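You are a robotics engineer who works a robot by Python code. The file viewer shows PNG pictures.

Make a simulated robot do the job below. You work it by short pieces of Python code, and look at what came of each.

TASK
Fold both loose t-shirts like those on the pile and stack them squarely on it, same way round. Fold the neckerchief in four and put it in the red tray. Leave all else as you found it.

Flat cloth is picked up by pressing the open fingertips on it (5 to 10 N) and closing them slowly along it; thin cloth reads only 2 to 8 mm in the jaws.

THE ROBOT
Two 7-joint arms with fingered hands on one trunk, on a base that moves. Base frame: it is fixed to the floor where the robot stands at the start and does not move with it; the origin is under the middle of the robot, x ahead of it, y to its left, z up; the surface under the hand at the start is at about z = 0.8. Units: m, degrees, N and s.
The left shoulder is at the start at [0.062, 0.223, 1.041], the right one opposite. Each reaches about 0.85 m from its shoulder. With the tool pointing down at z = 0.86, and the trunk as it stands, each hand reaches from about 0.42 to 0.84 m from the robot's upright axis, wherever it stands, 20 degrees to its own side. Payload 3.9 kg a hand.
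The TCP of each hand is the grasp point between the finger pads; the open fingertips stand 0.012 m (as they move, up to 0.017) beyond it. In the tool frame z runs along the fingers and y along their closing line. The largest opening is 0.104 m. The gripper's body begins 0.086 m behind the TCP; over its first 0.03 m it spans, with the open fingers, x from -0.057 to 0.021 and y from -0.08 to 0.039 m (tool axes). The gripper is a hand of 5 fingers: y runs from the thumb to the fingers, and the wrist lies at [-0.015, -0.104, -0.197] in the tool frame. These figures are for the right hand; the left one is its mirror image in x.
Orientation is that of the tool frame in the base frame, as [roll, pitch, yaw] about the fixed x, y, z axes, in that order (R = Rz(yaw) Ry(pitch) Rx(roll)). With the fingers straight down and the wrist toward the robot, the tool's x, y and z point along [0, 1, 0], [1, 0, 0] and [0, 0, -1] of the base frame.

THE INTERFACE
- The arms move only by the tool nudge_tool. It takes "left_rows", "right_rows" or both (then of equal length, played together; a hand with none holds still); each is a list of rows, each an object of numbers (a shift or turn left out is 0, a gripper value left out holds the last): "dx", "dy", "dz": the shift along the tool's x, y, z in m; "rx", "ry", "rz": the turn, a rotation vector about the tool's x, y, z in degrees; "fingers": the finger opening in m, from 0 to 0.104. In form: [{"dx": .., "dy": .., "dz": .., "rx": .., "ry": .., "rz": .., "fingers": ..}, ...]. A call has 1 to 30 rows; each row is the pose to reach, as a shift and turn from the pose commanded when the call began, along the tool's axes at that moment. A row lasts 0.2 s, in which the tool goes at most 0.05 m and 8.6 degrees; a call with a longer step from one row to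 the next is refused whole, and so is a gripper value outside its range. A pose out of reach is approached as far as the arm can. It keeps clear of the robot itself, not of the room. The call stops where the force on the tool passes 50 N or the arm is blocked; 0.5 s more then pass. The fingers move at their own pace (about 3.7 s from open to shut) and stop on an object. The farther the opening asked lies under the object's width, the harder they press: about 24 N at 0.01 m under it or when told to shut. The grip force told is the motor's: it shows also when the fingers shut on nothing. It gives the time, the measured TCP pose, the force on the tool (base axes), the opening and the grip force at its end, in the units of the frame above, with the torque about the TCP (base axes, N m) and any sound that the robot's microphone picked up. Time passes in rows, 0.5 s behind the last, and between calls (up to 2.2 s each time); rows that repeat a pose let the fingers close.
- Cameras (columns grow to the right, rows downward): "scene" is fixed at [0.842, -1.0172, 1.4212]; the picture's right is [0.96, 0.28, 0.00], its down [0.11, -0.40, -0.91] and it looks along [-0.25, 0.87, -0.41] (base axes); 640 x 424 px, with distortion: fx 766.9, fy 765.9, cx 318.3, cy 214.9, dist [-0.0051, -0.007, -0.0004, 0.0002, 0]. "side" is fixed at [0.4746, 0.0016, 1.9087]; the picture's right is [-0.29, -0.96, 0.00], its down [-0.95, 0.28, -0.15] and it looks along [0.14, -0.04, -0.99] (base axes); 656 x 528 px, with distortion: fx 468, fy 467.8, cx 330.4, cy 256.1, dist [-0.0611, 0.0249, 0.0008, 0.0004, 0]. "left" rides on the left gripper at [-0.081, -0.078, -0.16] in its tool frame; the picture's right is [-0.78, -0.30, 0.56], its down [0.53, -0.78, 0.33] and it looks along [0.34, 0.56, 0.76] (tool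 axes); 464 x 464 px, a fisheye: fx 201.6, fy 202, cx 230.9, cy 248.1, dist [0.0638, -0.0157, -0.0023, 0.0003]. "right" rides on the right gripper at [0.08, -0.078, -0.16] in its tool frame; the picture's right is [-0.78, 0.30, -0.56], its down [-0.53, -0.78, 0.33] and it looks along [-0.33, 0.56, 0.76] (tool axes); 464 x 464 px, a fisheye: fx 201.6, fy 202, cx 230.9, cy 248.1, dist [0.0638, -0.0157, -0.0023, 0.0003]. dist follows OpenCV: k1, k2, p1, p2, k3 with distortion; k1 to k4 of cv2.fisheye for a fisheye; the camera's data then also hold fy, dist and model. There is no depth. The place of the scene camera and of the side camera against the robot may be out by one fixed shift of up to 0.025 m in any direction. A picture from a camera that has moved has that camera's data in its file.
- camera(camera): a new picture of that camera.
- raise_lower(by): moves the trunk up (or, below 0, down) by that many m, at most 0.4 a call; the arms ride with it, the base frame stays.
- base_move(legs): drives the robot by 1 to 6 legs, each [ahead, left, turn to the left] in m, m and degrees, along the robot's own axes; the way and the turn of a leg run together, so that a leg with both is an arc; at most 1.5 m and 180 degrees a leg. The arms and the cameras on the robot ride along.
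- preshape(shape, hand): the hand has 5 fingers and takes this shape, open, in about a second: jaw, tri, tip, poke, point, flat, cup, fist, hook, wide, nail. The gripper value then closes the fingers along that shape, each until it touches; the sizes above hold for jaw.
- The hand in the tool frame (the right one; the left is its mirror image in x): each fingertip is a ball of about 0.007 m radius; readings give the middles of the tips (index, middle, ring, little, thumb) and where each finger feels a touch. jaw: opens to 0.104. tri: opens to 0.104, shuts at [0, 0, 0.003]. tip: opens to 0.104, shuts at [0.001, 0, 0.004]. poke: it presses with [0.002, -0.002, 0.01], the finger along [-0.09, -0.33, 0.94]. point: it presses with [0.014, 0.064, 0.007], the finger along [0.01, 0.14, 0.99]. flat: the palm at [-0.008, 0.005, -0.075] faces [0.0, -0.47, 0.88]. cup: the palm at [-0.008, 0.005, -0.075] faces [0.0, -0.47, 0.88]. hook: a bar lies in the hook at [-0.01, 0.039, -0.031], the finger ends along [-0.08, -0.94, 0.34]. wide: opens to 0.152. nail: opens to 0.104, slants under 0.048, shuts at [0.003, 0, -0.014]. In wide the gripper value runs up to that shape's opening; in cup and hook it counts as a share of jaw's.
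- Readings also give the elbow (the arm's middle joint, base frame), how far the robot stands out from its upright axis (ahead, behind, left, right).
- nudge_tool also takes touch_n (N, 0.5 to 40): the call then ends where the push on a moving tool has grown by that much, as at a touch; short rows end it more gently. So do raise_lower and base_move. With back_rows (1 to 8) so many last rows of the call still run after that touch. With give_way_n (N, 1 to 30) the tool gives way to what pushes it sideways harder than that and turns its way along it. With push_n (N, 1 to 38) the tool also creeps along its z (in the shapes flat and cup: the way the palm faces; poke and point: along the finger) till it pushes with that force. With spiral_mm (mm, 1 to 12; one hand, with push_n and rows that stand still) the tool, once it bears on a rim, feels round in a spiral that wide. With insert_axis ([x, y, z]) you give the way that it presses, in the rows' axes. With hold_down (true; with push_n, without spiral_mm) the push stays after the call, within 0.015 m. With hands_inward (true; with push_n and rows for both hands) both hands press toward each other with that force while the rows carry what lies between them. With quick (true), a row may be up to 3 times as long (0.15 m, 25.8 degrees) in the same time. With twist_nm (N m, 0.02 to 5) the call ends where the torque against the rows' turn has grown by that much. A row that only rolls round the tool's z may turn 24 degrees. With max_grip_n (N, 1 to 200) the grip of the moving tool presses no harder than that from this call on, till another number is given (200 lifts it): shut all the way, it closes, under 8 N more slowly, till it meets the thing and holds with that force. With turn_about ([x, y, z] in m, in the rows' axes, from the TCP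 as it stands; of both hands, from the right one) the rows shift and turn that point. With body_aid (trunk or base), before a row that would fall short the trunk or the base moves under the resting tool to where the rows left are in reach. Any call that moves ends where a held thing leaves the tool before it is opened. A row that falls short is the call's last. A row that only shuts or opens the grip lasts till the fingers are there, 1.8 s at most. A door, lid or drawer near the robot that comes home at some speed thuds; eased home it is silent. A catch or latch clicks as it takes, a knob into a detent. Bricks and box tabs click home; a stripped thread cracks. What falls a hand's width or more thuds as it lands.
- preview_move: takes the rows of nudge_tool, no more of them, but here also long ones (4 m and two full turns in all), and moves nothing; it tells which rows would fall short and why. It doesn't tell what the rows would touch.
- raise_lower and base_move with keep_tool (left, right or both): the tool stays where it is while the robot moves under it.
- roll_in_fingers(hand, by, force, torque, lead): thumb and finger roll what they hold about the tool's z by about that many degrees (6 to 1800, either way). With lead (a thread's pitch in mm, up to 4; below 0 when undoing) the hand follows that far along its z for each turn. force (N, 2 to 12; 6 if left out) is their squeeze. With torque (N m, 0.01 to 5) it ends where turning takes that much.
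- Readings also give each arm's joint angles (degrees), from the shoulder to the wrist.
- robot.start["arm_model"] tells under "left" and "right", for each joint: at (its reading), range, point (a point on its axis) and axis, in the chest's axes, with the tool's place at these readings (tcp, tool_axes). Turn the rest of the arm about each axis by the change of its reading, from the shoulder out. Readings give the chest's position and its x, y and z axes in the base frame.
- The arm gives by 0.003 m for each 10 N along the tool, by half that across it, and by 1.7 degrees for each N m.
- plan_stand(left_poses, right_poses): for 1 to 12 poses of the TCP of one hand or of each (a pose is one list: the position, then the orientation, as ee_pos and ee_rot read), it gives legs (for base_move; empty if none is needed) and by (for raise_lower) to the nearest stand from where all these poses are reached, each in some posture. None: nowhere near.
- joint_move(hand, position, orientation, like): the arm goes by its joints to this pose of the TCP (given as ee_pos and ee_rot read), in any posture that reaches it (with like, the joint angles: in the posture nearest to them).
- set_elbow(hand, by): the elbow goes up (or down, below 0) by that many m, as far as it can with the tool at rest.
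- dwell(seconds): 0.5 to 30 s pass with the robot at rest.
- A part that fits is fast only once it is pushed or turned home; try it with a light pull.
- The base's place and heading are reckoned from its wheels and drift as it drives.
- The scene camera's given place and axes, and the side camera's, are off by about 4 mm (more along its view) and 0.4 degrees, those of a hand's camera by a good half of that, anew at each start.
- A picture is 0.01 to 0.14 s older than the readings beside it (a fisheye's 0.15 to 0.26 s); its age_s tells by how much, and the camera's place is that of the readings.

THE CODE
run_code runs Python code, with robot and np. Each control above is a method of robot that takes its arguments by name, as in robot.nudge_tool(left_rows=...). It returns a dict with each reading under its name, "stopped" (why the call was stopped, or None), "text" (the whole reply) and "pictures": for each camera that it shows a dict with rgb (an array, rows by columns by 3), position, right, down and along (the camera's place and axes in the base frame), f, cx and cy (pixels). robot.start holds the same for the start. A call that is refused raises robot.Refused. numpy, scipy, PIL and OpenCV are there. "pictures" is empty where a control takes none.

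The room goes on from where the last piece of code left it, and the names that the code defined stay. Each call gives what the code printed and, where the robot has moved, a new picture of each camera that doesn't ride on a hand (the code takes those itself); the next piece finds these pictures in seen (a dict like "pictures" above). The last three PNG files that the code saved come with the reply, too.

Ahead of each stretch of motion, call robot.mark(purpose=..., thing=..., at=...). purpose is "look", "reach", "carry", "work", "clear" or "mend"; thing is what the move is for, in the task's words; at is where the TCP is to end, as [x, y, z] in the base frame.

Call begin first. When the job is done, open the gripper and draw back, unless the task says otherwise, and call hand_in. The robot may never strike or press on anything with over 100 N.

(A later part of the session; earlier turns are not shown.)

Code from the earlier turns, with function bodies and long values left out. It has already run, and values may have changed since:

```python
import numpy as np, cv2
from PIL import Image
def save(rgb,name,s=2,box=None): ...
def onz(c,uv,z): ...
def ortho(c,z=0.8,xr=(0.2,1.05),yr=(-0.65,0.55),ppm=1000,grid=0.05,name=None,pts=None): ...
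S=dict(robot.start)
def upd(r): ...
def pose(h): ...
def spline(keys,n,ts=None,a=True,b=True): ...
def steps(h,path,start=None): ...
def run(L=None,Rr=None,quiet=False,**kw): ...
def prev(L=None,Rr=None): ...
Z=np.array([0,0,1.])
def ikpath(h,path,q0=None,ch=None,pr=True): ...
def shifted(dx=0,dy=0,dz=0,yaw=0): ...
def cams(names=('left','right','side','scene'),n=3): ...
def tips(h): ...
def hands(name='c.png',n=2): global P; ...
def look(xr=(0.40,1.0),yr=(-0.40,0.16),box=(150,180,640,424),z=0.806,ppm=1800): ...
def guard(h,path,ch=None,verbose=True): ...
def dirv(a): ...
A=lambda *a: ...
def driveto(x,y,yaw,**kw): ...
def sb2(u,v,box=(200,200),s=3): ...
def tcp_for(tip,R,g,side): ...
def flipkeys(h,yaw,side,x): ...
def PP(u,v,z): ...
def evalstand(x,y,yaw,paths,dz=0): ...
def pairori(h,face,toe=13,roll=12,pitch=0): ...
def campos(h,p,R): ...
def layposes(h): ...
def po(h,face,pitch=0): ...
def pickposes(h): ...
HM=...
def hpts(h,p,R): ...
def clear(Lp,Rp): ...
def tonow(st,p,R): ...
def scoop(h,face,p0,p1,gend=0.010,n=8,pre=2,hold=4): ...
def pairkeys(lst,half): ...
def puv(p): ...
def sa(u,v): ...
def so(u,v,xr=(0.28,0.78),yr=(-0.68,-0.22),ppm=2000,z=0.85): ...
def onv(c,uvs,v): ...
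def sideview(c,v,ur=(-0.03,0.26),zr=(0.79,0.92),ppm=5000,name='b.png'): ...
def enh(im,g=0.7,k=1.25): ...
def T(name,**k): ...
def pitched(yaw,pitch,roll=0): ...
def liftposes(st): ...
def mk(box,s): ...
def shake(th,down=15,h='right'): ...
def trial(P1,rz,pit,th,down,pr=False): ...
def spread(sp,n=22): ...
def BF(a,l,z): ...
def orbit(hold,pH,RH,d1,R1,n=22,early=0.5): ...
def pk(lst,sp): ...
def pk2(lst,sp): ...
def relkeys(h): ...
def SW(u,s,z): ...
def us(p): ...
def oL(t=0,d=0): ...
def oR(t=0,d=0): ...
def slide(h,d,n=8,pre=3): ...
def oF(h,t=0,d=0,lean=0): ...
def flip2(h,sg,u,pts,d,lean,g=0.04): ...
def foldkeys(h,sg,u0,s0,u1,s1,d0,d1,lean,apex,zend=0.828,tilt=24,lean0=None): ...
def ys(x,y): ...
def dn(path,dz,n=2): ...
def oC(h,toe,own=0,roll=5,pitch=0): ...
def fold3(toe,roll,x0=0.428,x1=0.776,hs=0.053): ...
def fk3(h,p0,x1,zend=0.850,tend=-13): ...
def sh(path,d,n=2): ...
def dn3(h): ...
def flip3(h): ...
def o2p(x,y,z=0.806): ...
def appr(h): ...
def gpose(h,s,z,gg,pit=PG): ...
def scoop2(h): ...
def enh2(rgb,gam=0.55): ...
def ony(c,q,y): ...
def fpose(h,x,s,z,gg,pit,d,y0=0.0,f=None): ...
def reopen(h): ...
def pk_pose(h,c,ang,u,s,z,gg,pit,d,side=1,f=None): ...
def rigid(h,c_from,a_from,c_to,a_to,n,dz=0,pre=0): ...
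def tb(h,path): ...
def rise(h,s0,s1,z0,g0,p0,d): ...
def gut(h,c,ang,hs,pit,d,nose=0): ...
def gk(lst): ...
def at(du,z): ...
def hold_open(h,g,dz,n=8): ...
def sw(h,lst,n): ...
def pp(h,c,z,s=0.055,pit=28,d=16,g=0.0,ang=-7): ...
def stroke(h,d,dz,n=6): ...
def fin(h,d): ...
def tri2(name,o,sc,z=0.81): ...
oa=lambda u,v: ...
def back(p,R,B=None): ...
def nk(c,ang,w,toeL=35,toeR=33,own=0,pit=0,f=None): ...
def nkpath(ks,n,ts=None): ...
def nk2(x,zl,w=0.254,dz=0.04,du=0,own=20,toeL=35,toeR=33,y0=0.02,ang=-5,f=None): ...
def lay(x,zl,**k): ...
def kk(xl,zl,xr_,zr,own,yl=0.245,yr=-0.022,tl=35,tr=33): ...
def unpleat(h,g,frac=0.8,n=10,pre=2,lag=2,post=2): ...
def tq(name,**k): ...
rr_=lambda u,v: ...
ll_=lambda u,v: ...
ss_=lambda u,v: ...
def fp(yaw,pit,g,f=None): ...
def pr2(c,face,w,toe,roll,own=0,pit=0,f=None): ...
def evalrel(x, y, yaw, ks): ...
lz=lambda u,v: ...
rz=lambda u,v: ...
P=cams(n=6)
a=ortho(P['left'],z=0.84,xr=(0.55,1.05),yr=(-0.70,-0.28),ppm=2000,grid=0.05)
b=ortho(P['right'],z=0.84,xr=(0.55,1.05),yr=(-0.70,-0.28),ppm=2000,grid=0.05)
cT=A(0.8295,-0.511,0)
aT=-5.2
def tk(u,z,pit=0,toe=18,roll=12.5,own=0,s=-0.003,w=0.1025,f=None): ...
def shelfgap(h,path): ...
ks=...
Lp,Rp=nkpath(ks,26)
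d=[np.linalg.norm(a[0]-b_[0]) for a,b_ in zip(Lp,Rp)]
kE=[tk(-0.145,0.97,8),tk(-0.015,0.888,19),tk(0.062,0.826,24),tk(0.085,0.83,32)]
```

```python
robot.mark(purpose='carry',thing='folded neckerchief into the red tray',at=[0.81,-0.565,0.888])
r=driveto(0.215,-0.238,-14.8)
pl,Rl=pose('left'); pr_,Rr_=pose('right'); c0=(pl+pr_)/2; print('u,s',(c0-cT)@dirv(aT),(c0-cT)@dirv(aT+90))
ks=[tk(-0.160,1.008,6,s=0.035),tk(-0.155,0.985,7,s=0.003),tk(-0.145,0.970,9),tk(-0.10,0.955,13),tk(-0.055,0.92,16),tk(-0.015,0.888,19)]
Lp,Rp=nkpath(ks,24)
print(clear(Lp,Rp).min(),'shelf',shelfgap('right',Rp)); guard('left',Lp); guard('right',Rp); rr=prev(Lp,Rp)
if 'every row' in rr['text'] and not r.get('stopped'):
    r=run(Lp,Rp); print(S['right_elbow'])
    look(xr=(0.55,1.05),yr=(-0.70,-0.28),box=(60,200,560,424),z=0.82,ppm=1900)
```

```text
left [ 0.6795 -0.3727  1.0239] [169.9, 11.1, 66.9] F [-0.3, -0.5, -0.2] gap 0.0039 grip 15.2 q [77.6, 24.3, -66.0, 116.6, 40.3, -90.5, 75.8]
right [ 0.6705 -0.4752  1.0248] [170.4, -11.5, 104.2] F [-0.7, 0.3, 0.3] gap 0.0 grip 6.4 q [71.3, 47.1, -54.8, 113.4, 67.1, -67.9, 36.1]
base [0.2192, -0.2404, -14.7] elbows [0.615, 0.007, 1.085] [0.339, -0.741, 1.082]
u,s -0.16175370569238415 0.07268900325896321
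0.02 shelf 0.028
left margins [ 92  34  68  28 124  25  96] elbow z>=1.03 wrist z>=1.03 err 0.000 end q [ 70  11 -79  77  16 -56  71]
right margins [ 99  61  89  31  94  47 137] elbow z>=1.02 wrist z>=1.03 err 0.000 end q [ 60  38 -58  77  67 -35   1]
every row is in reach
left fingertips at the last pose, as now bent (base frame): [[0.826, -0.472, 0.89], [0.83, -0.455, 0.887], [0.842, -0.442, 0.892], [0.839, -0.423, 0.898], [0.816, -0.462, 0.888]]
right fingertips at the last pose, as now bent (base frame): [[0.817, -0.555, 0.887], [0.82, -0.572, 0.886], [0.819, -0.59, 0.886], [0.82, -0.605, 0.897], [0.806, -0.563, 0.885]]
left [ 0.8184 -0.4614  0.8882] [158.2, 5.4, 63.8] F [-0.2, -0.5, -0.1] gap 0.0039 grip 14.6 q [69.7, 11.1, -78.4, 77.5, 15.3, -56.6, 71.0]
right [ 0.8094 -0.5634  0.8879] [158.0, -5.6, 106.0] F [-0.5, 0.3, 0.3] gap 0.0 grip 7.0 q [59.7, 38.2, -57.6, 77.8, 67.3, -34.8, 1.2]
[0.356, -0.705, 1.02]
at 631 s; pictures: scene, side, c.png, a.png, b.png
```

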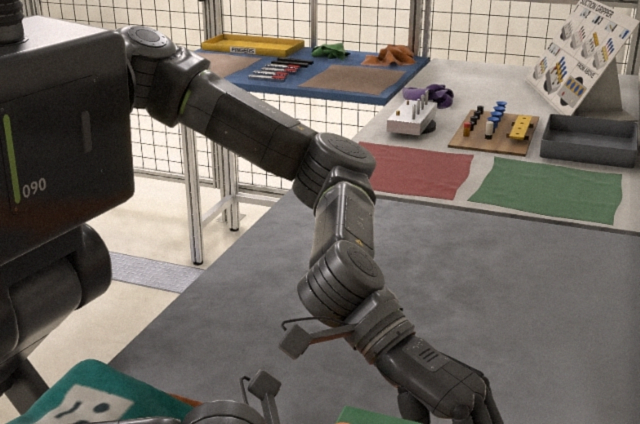

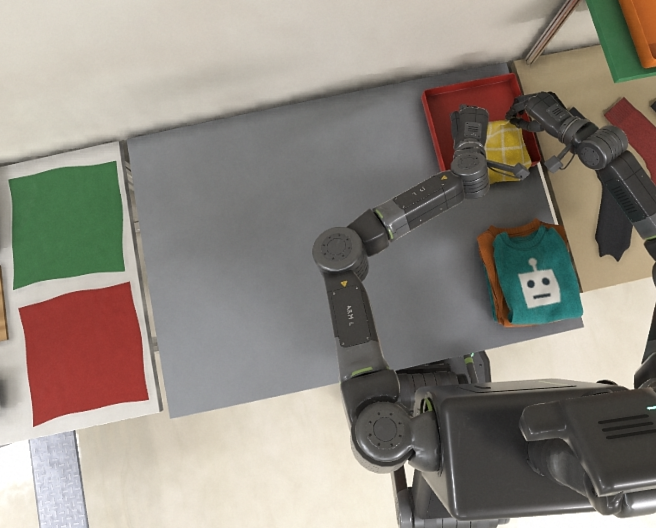

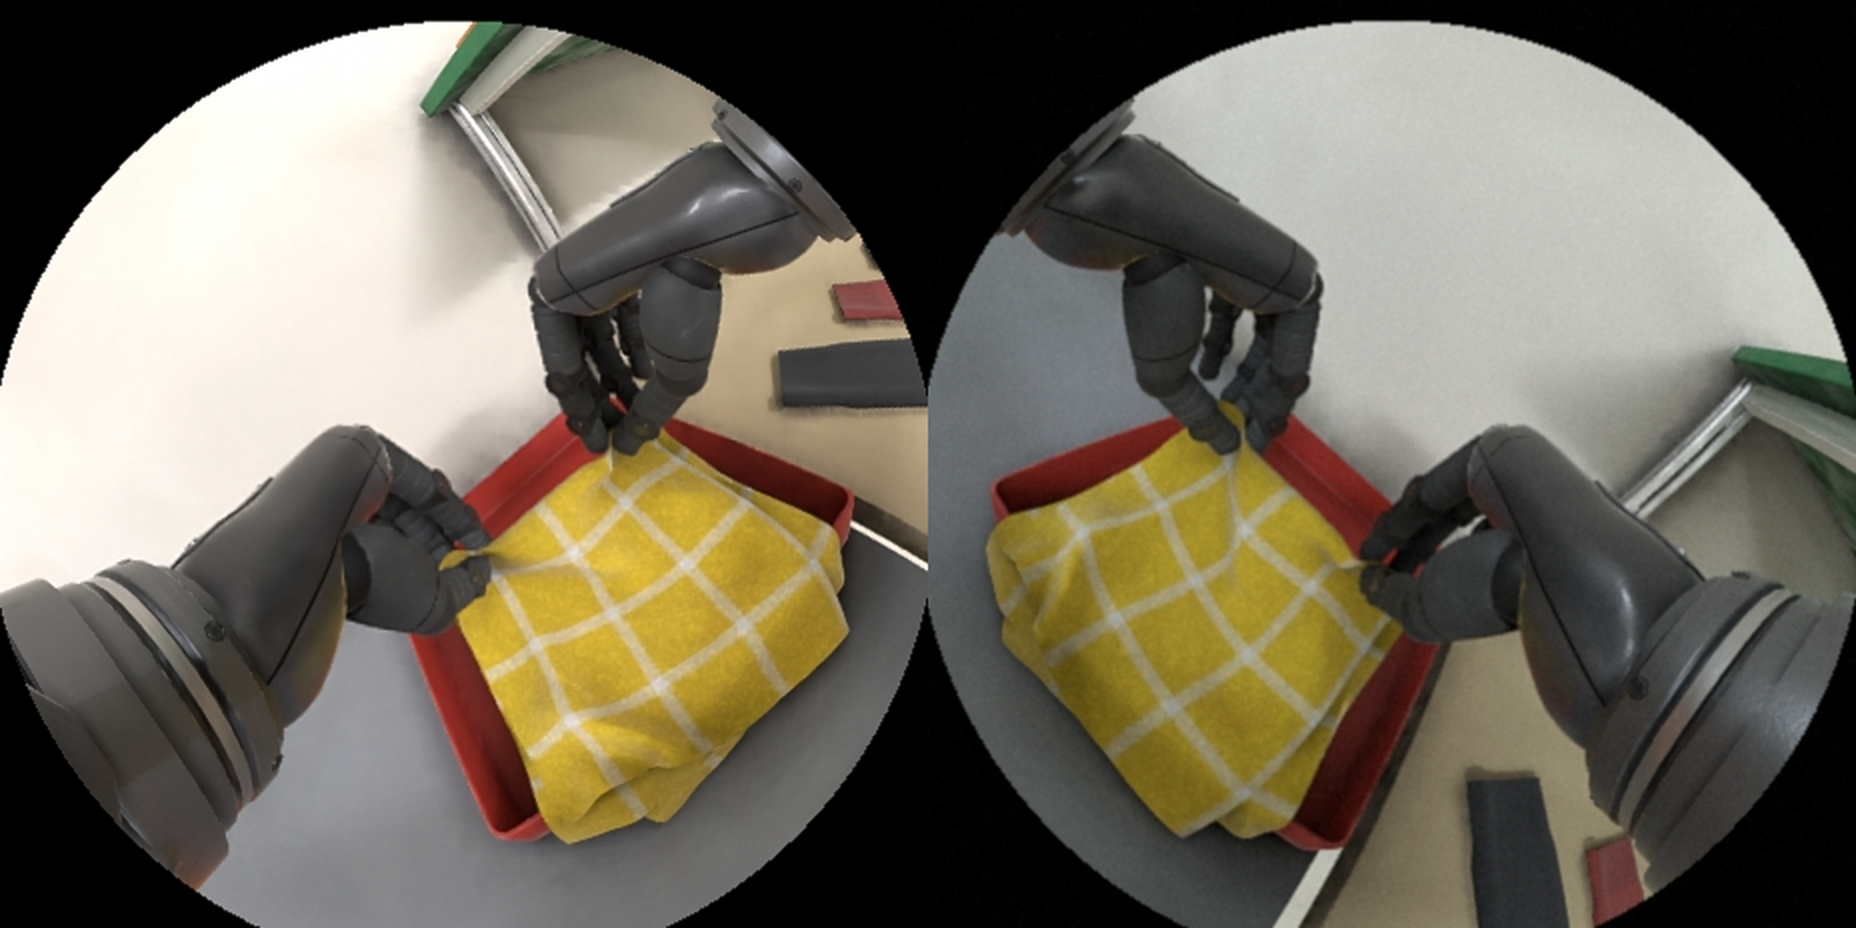

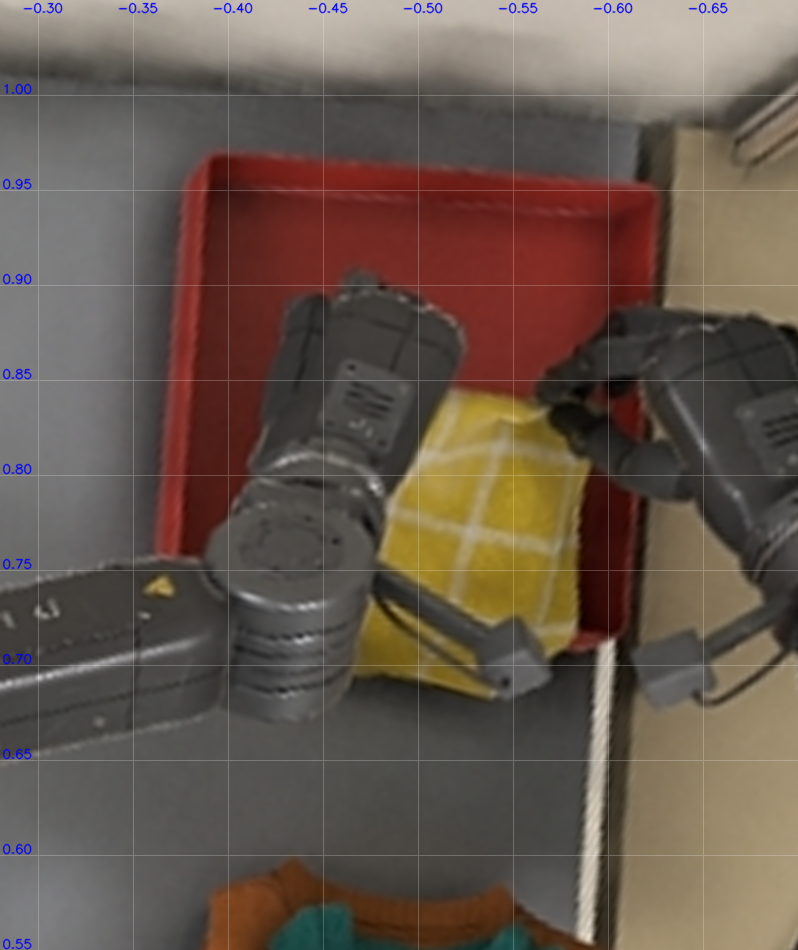

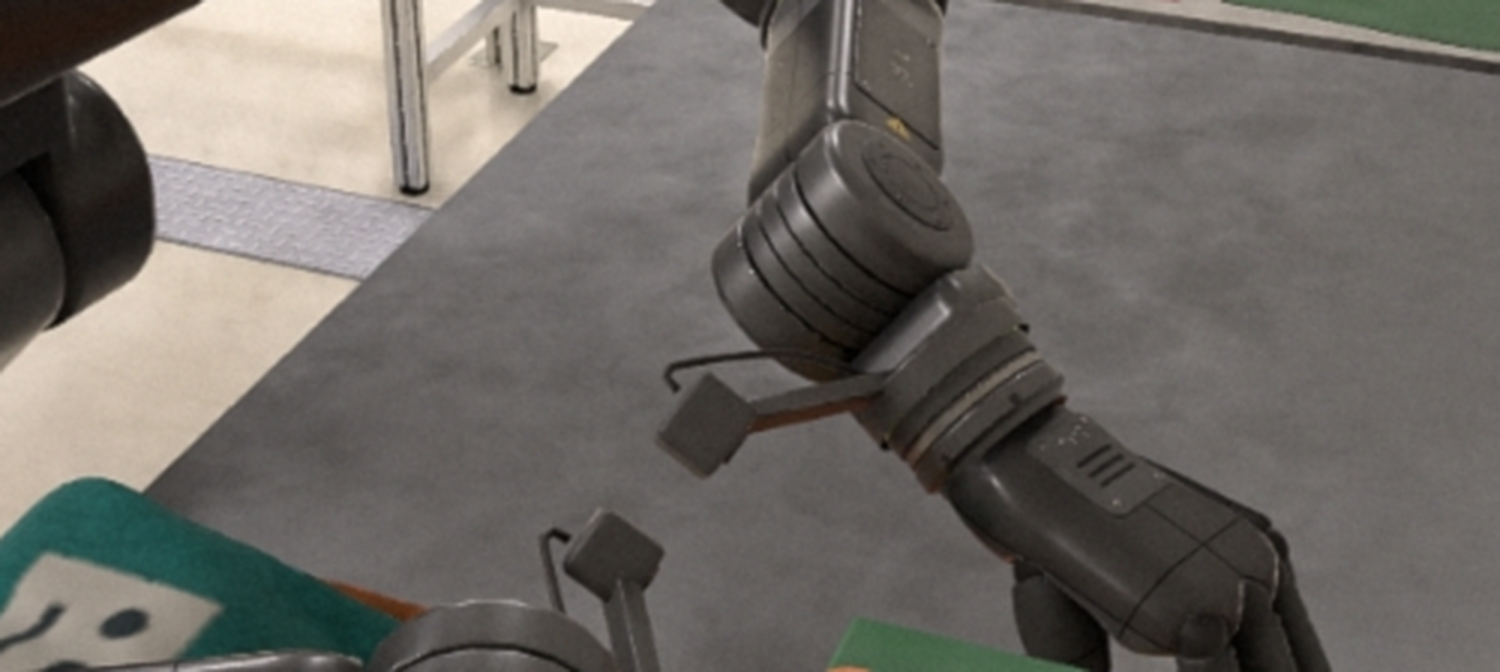

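```python
ks=[tk(0.03,0.858,21,s=-0.002),tk(0.064,0.838,23,s=-0.001),tk(0.066,0.826,24,s=-0.001)]
Lp,Rp=nkpath(ks,12)
print(clear(Lp,Rp).min(),'shelf',shelfgap('right',Rp)); guard('left',Lp); guard('right',Rp); rr=prev(Lp,Rp)
if 'every row' in rr['text']:
    robot.mark(purpose='carry',thing='folded neckerchief into the red tray',at=[float(x) for x in Rp[-1][0]])
    r=run(Lp,Rp); print(S['right_elbow'])
    for h in('left','right'): t=tips(h)-cT; print(h,np.round(np.c_[t@dirv(aT),t@dirv(aT+90),t[:,2]],3).tolist())
    look(xr=(0.55,1.05),yr=(-0.70,-0.28),box=(60,300,560,424),z=0.82,ppm=1900)
```

```text
0.02 shelf 0.044
left margins [100  25  68  44 149  59 100] elbow z>=1.02 wrist z>=0.95 err 0.000 end q [ 67   2 -79  46   7 -33  72]
right margins [108  42  89  39  73  81 131] elbow z>=1.00 wrist z>=0.95 err 0.000 end q [ 61  19 -51  41  91 -27 -41]
every row is in reach
left fingertips at the last pose, as now bent (base frame): [[0.908, -0.478, 0.829], [0.912, -0.461, 0.827], [0.923, -0.448, 0.832], [0.919, -0.429, 0.838], [0.898, -0.467, 0.826]]
right fingertips at the last pose, as now bent (base frame): [[0.899, -0.561, 0.826], [0.9, -0.578, 0.825], [0.9, -0.596, 0.826], [0.901, -0.611, 0.836], [0.888, -0.569, 0.823]]
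left [ 0.9008 -0.4669  0.8266] [153.1, 3.8, 63.2] F [-0.1, -0.4, 0.3] gap 0.0039 grip 15.2 q [67.1, 2.0, -78.7, 47.3, 6.3, -33.4, 72.0]
right [ 0.8912 -0.5688  0.8263] [153.4, -3.2, 106.4] F [-0.4, 0.2, 0.4] gap 0.0 grip 7.3 q [60.6, 19.5, -51.0, 42.9, 88.6, -26.7, -39.6]
[0.421, -0.624, 1.001]
left [[0.076, 0.041, 0.828], [0.078, 0.058, 0.826], [0.088, 0.072, 0.832], [0.082, 0.09, 0.837], [0.064, 0.049, 0.826]]
right [[0.074, -0.043, 0.826], [0.077, -0.06, 0.825], [0.079, -0.077, 0.825], [0.081, -0.092, 0.836], [0.064, -0.052, 0.823]]
at 634 s; pictures: scene, side, c.png, a.png, b.png
```

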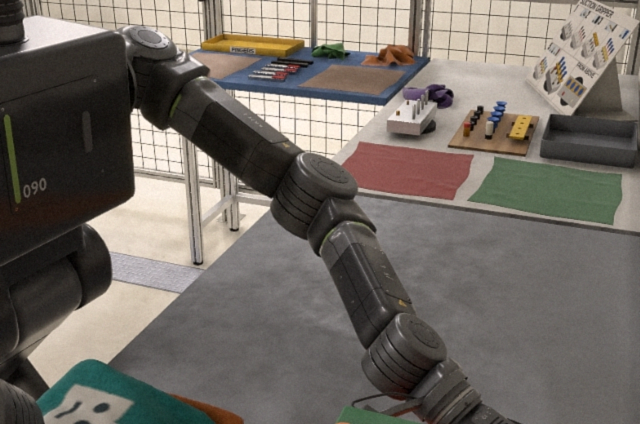

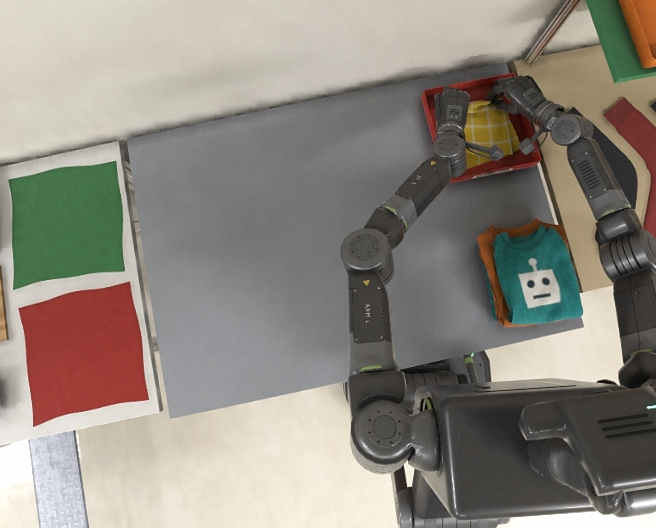

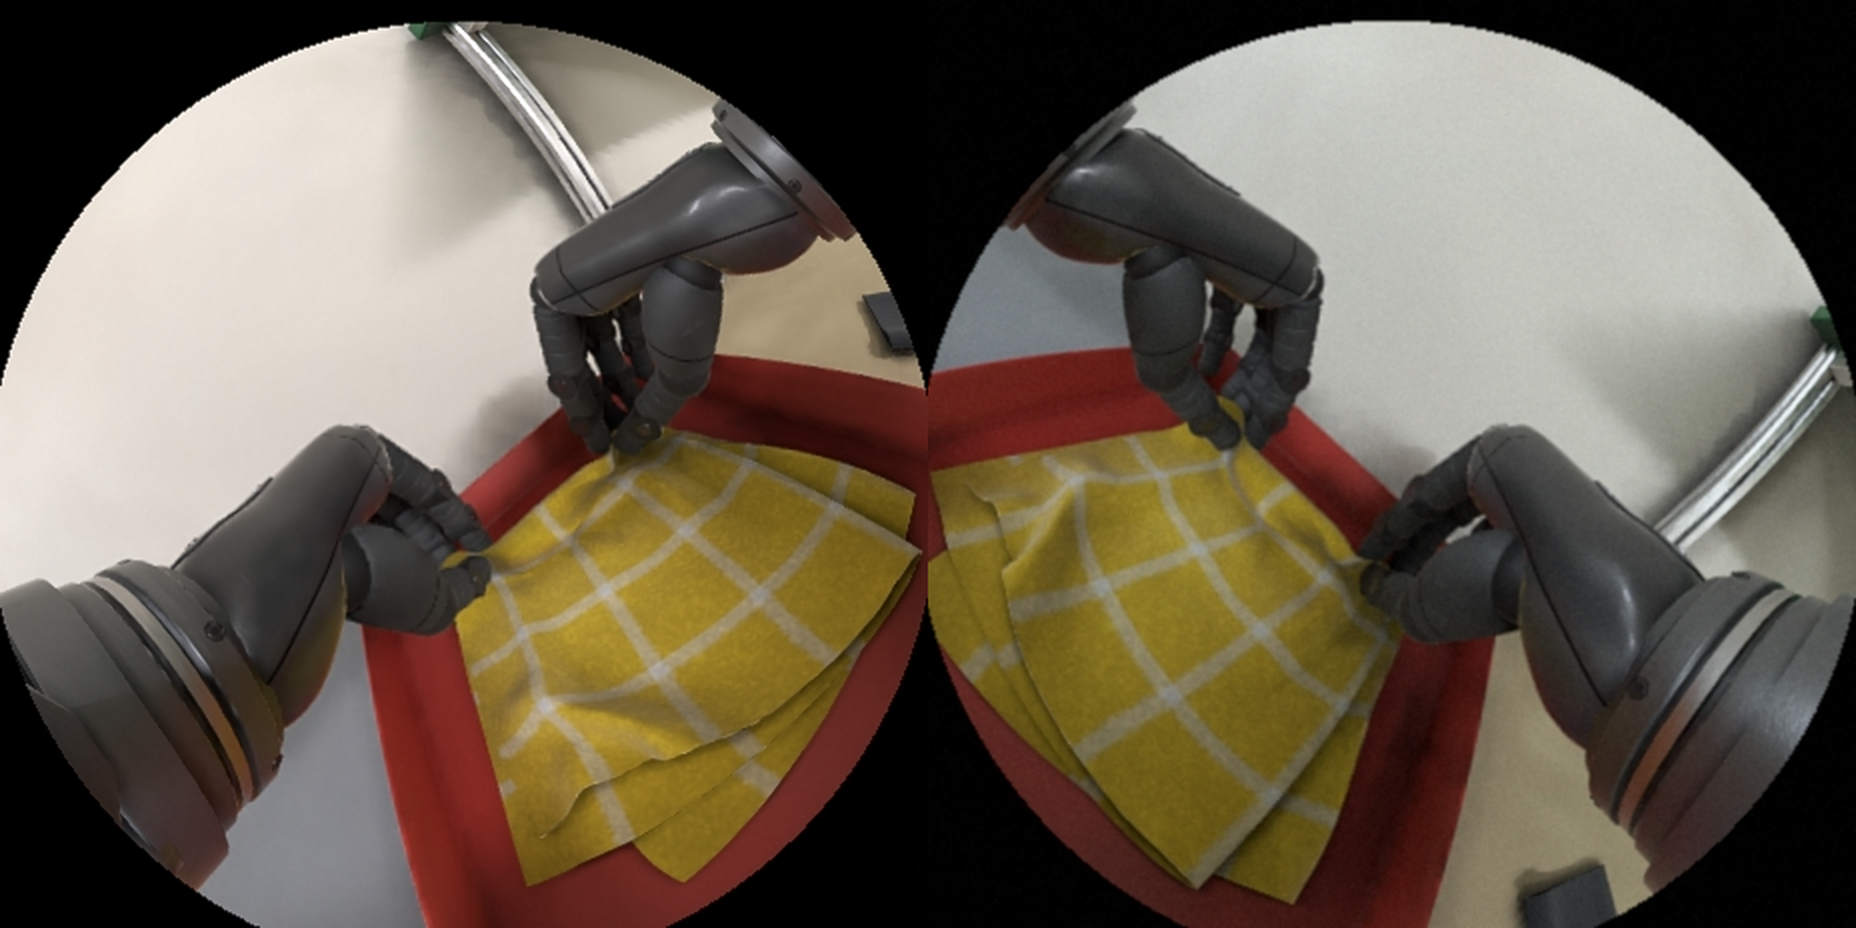

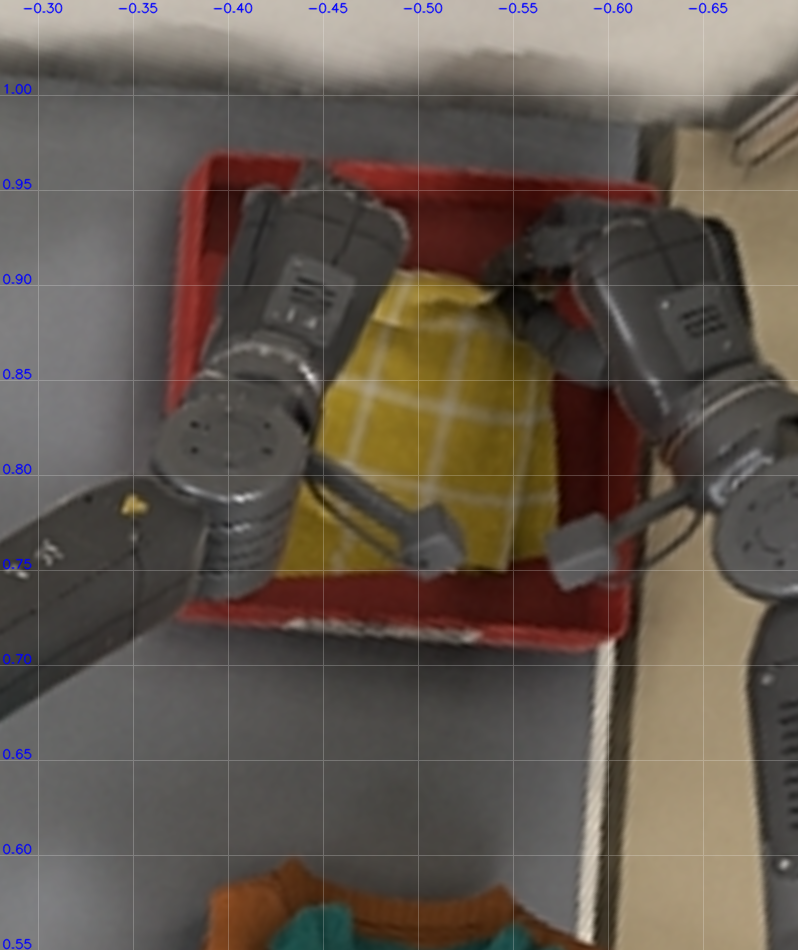

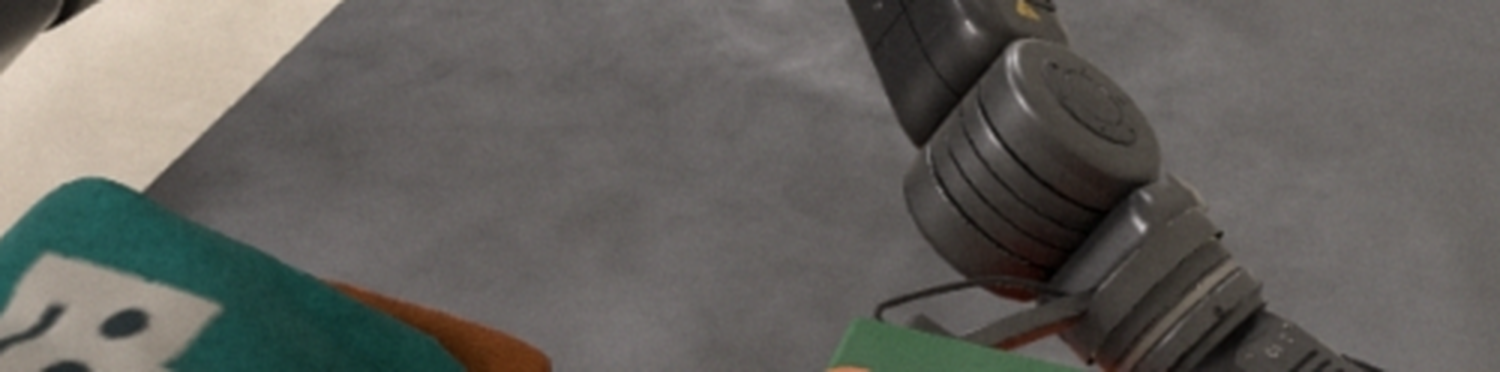

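```python
P=cams(n=6)
def trayview(z=0.81,ppm=3200,name='z.png',gain=1.35):
    o=[ortho(P[c],z=z,xr=(0.70,0.97),yr=(-0.65,-0.37),ppm=ppm,grid=0.05) for c in('left','right')]
    im=np.hstack(o).astype(float)/255
    Image.fromarray((np.clip(im*gain,0,1)**0.85*255).astype(np.uint8)).save(name)
trayview()
T('top fold corner',l=(920,551),r=(1197,888)); T('bottom fold corner',l=(915,493),r=(1296,905)); T('top open corner',l=(540,838),r=(968,484)); T('x',l=(543,705),r=(1075,480)); T('x2',l=(760,597),r=(1172,692))
```

```text
top fold corner [ 0.747 -0.566  0.813] [array([3.2, 1.5]), array([ 2.2, -3.7])]
bottom fold corner [ 0.757 -0.597  0.805] [array([2.7, 1.3]), array([ 1.7, -3.2])]
top open corner [ 0.788 -0.424  0.811] [array([2.1, 2.5]), array([ 2.1, -1.7])]
x [ 0.818 -0.453  0.824] [array([1.9, 2.1]), array([ 1.8, -1.7])]
x2 [ 0.793 -0.529  0.807] [array([1.2, 1. ]), array([ 1.1, -1.3])]
at 634 s; pictures: z.png
```

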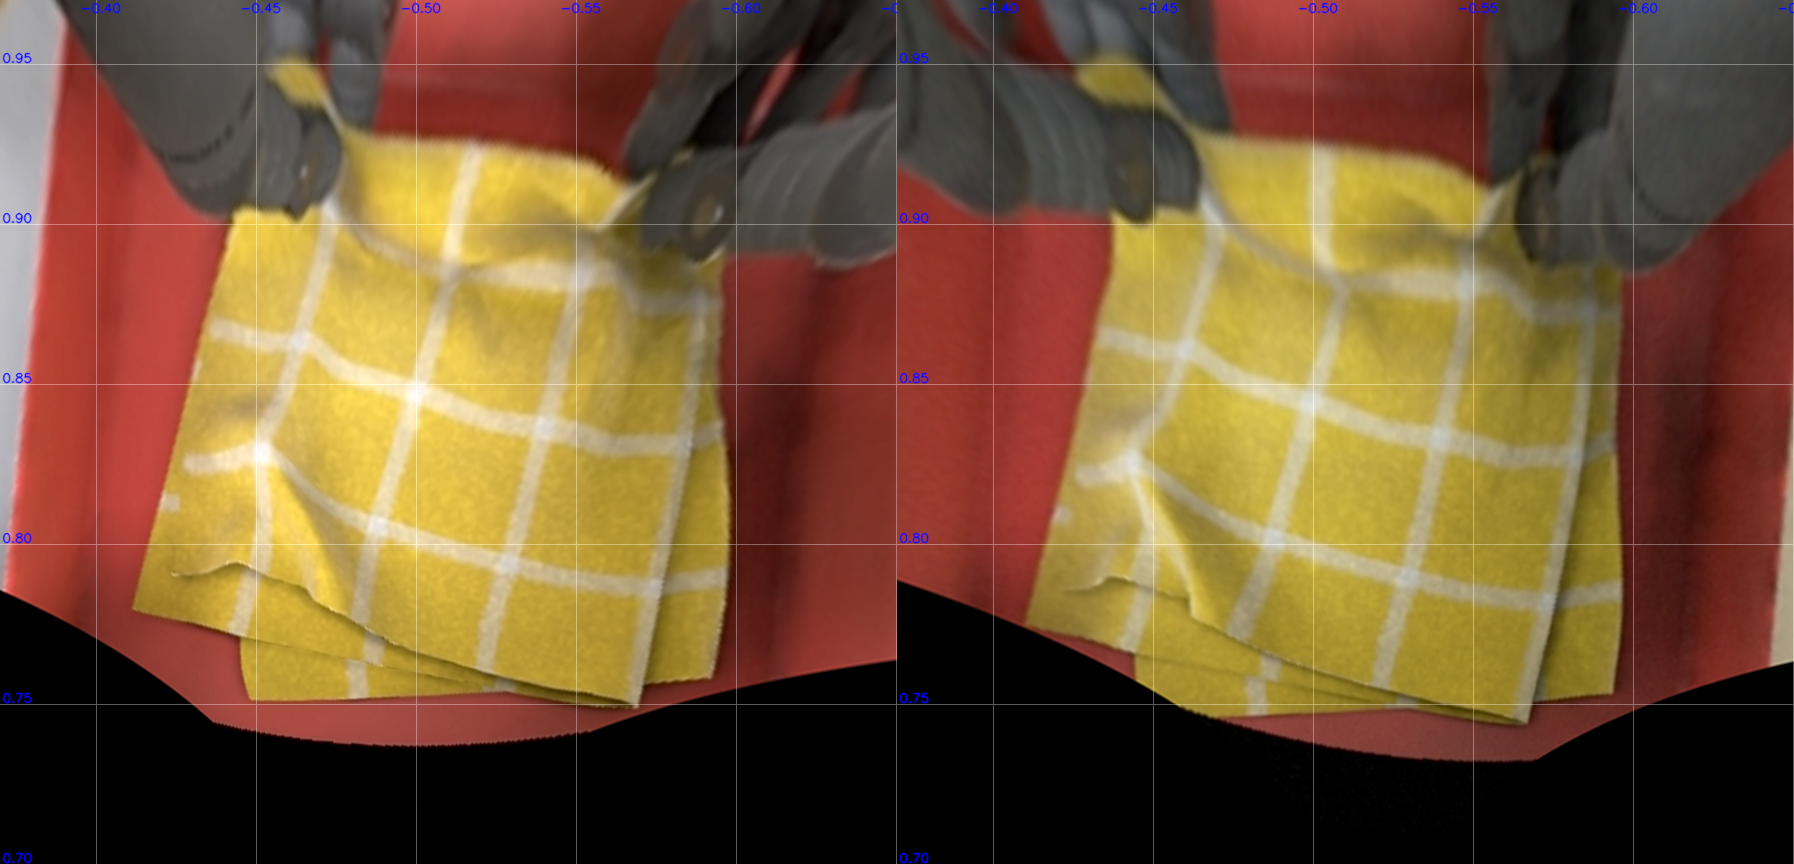

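```python
def rel(h):
    p,R=pose(h); sg=1 if h=='left' else -1
    a=[(p+Z*0.004*min(1,(i+1)/4),R,0.02) for i in range(5)]
    q=a[-1][0]
    return a+spline([(q,R,0.02),(q+Z*0.018+dirv(aT)*0.004,R,0.02),(q+Z*0.05-dirv(aT)*0.01+dirv(aT+90)*(0.012 if h=='left' else -0.002),R,0.02)],8)
Lp,Rp=rel('left'),rel('right')
print('shelf',shelfgap('right',Rp)); rr=prev(Lp,Rp)
robot.mark(purpose='clear',thing='neckerchief in the red tray',at=[float(x) for x in Rp[-1][0]])
r=run(Lp,Rp)
hands(n=6); trayview()
```

```text
shelf 0.025
every row is in reach
left fingertips at the last pose, as now bent (base frame): [[0.899, -0.465, 0.883], [0.903, -0.448, 0.881], [0.914, -0.435, 0.886], [0.91, -0.416, 0.892], [0.889, -0.455, 0.88]]
right fingertips at the last pose, as now bent (base frame): [[0.888, -0.562, 0.88], [0.89, -0.579, 0.879], [0.89, -0.597, 0.88], [0.891, -0.612, 0.89], [0.877, -0.57, 0.877]]
left [ 0.8913 -0.4541  0.8805] [153.1, 3.8, 63.2] F [0.1, -0.6, -0.2] gap 0.019 grip 0.1 q [71.2, 8.6, -79.4, 61.4, 12.5, -42.2, 69.8]
right [ 0.8809 -0.5702  0.8799] [153.5, -3.1, 106.3] F [-0.3, 0.3, 0.3] gap 0.0192 grip 0.1 q [64.0, 26.6, -56.9, 55.6, 79.8, -28.5, -20.7]
at 637 s; pictures: scene, side, c.png, z.png
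```

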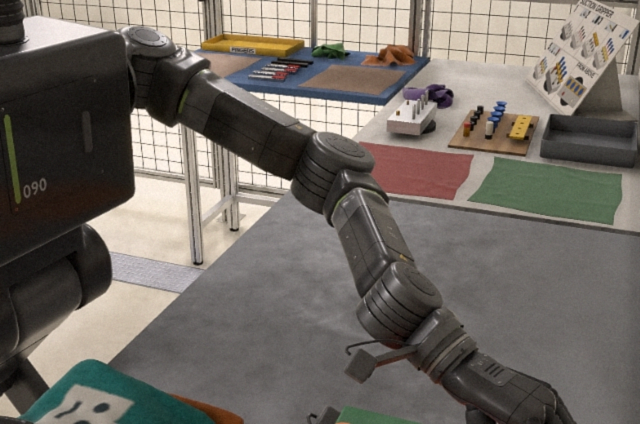

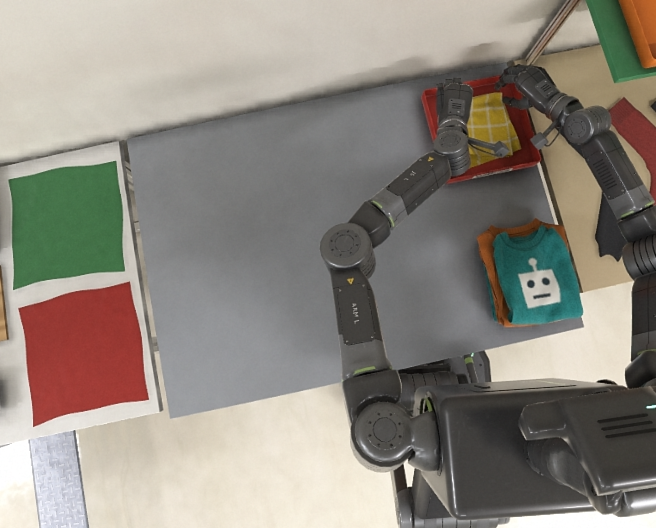

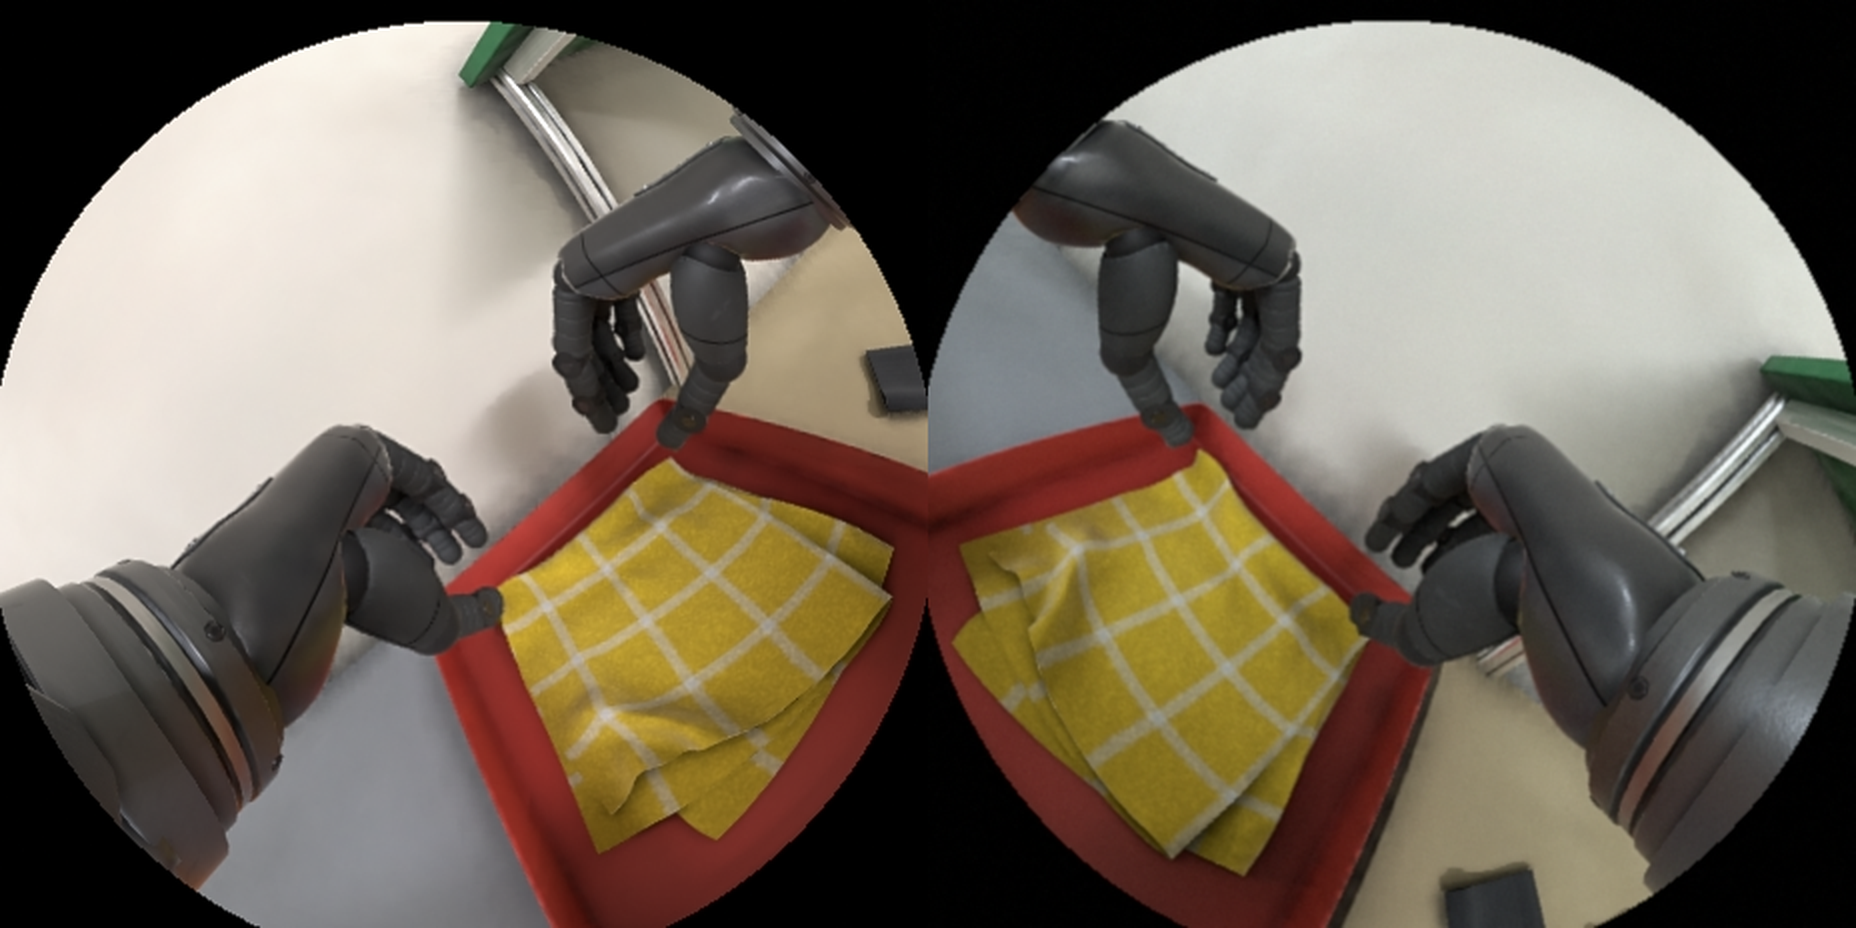

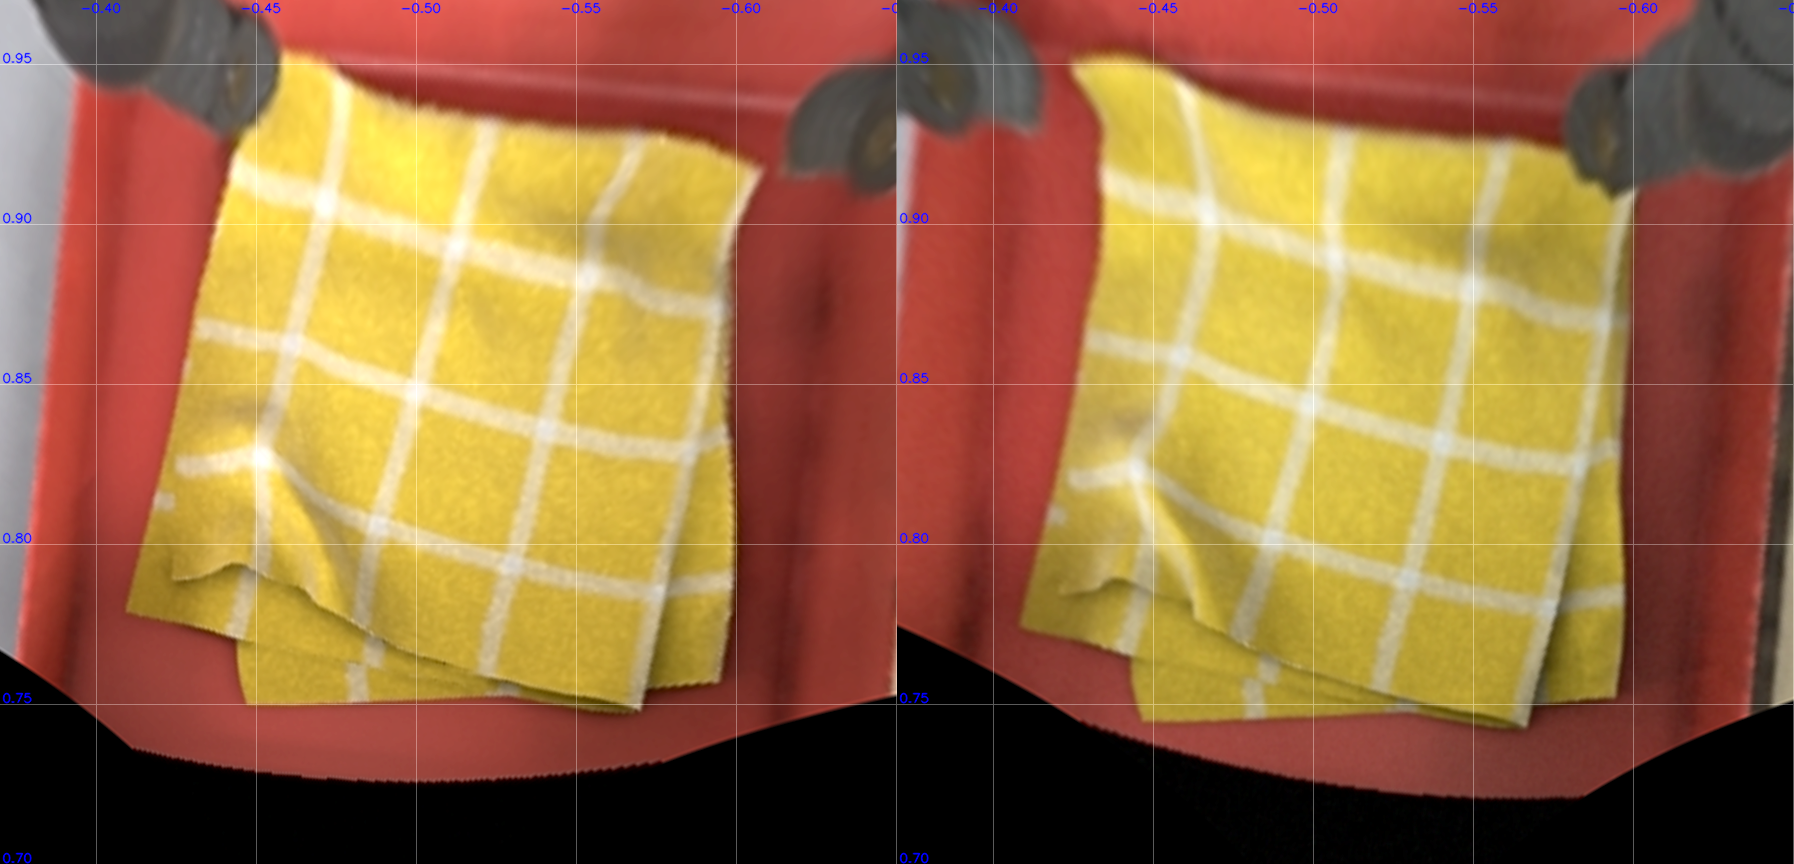

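```python
gq=0.06
def thp(h,tip,toe=10,roll=21,pit=24,g=gq):
    R=pr2([0,0,0],aT,0,toe,roll,0,pit)[h][1]
    return (np.asarray(tip,float)-R.apply([0,-(g/2+0.008),0.0025]),R,g)
Pn=A(0.7545,-0.456,0); Dn=A(0.770,-0.553,0)
kL=[thp('left',Pn+Z*0.875+dirv(aT)*0.04,roll=18,toe=13),thp('left',Pn+Z*0.848+dirv(aT)*0.006),thp('left',Pn+Z*0.828)]
kR=[thp('right',Dn+Z*0.875+dirv(aT)*0.035-dirv(aT+90)*0.008,roll=18,toe=13),thp('right',Dn+Z*0.85+dirv(aT)*0.004),thp('right',Dn+Z*0.83)]
Lp=spline([(*pose('left'),None)]+kL,14); Rp=spline([(*pose('right'),None)]+kR,14)
print(clear(Lp,Rp),'shelf',shelfgap('right',Rp)); guard('left',Lp); guard('right',Rp)
def tipsat(h,k,g=gq):
    s=1 if h=='right' else -1
    t=np.array([[0.006,g/2+0.007,0.0035],[-0.011,g/2+0.007,0.004],[-0.028,g/2+0.008,0],[-0.043,g/2+0.008,-0.015],[0,-g/2-0.008,0.0025]])*[s,1,1]
    t=k[0]+k[1].apply(t)-cT; return np.round(np.c_[t@dirv(aT),t@dirv(aT+90),t[:,2]],3).tolist()
print(tipsat('left',thp('left',Pn+Z*0.812))); print(tipsat('right',thp('right',Dn+Z*0.814-dirv(aT+90)*0.03)))
rr=prev(Lp,Rp)
```

```text
[0.033 0.031 0.028 0.025 0.024 0.023 0.023 0.023 0.025 0.028 0.03  0.031
 0.031 0.031] shelf 0.025
left margins [ 99  32  68  60 152  59  84] elbow z>=0.98 wrist z>=0.96 err 0.000 end q [ 59  12 -77  82  -4 -55  88]
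right margins [106  50  90  54  84  86 152] elbow z>=0.99 wrist z>=0.97 err 0.000 end q [ 52  38 -56  77  69 -22   4]
[[-0.016, 0.03, 0.847], [-0.01, 0.045, 0.842], [-0.006, 0.062, 0.842], [-0.007, 0.081, 0.851], [-0.08, 0.048, 0.812]]
[[0.009, -0.059, 0.849], [0.014, -0.075, 0.844], [0.019, -0.092, 0.844], [0.017, -0.111, 0.853], [-0.055, -0.077, 0.814]]
every row is in reach
left fingertips at the last pose, as now bent (base frame): [[0.8, -0.476, 0.853], [0.806, -0.46, 0.849], [0.812, -0.444, 0.849], [0.815, -0.426, 0.856], [0.772, -0.461, 0.837]]
right fingertips at the last pose, as now bent (base frame): [[0.817, -0.543, 0.856], [0.821, -0.559, 0.852], [0.823, -0.576, 0.851], [0.823, -0.594, 0.858], [0.786, -0.551, 0.839]]
at 637 s; pictures: scene, side
```

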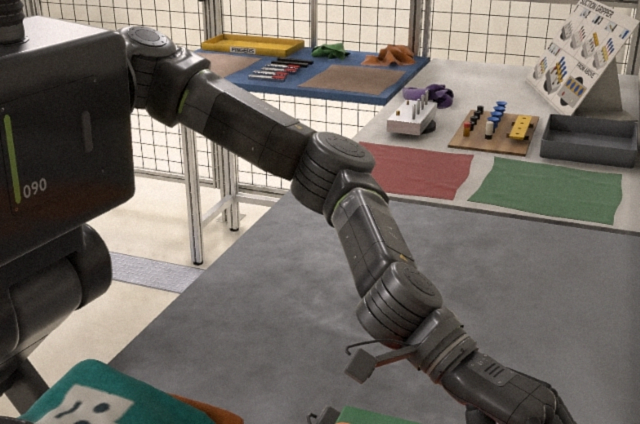

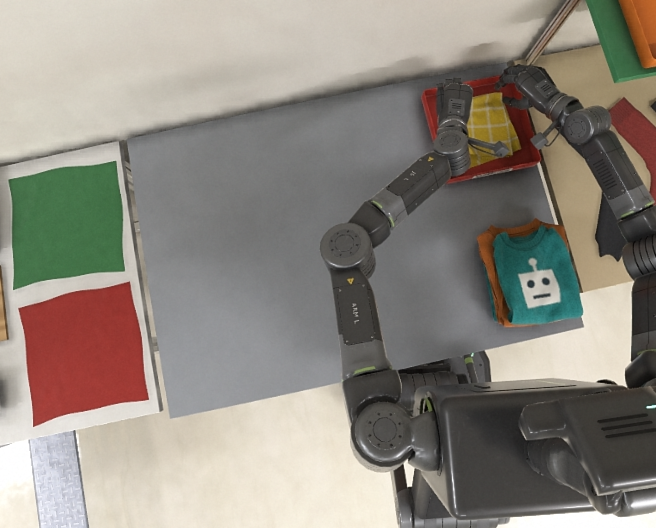

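```python
kR=[thp('right',Dn+Z*0.875+dirv(aT)*0.035-dirv(aT+90)*0.008,roll=18,toe=13),thp('right',Dn+Z*0.85+dirv(aT)*0.004,pit=26),thp('right',Dn+Z*0.83,pit=26)]
Rp=spline([(*pose('right'),None)]+kR,14)
robot.mark(purpose='reach',thing='neckerchief in the tray, to square its top half',at=[float(x) for x in Rp[-1][0]])
r=run(Lp,Rp); print(S['left_elbow'],S['right_elbow'])
hands(n=6)
def trayview(z=0.81,ppm=3200,name='z.png',gain=1.35):
    pts=[tips('left')[4],tips('right')[4]]
    o=[ortho(P[c],z=z,xr=(0.69,0.96),yr=(-0.65,-0.37),ppm=ppm,grid=0.05,pts=pts) for c in('left','right')]
    im=np.hstack(o).astype(float)/255
    Image.fromarray((np.clip(im*gain,0,1)**0.85*255).astype(np.uint8)).save(name)
trayview(0.807); print(tips('left')[4],tips('right')[4])
```

```text
left [ 0.7866 -0.4648  0.8471] [151.9, 14.3, 66.5] F [0.1, -0.4, 0.2] gap 0.058 grip 0.1 q [58.3, 12.2, -76.8, 82.4, -4.4, -54.9, 87.7]
right [ 0.8013 -0.551   0.8508] [149.9, -14.3, 103.5] F [-0.3, 0.0, 0.4] gap 0.0606 grip 0.1 q [50.5, 38.7, -55.9, 78.3, 68.3, -19.9, 4.2]
[0.57, -0.052, 0.978] [0.331, -0.7, 0.987]
[ 0.7551 -0.4567  0.8265] [ 0.7695 -0.5531  0.8298]
at 641 s; pictures: scene, side, c.png, z.png
```

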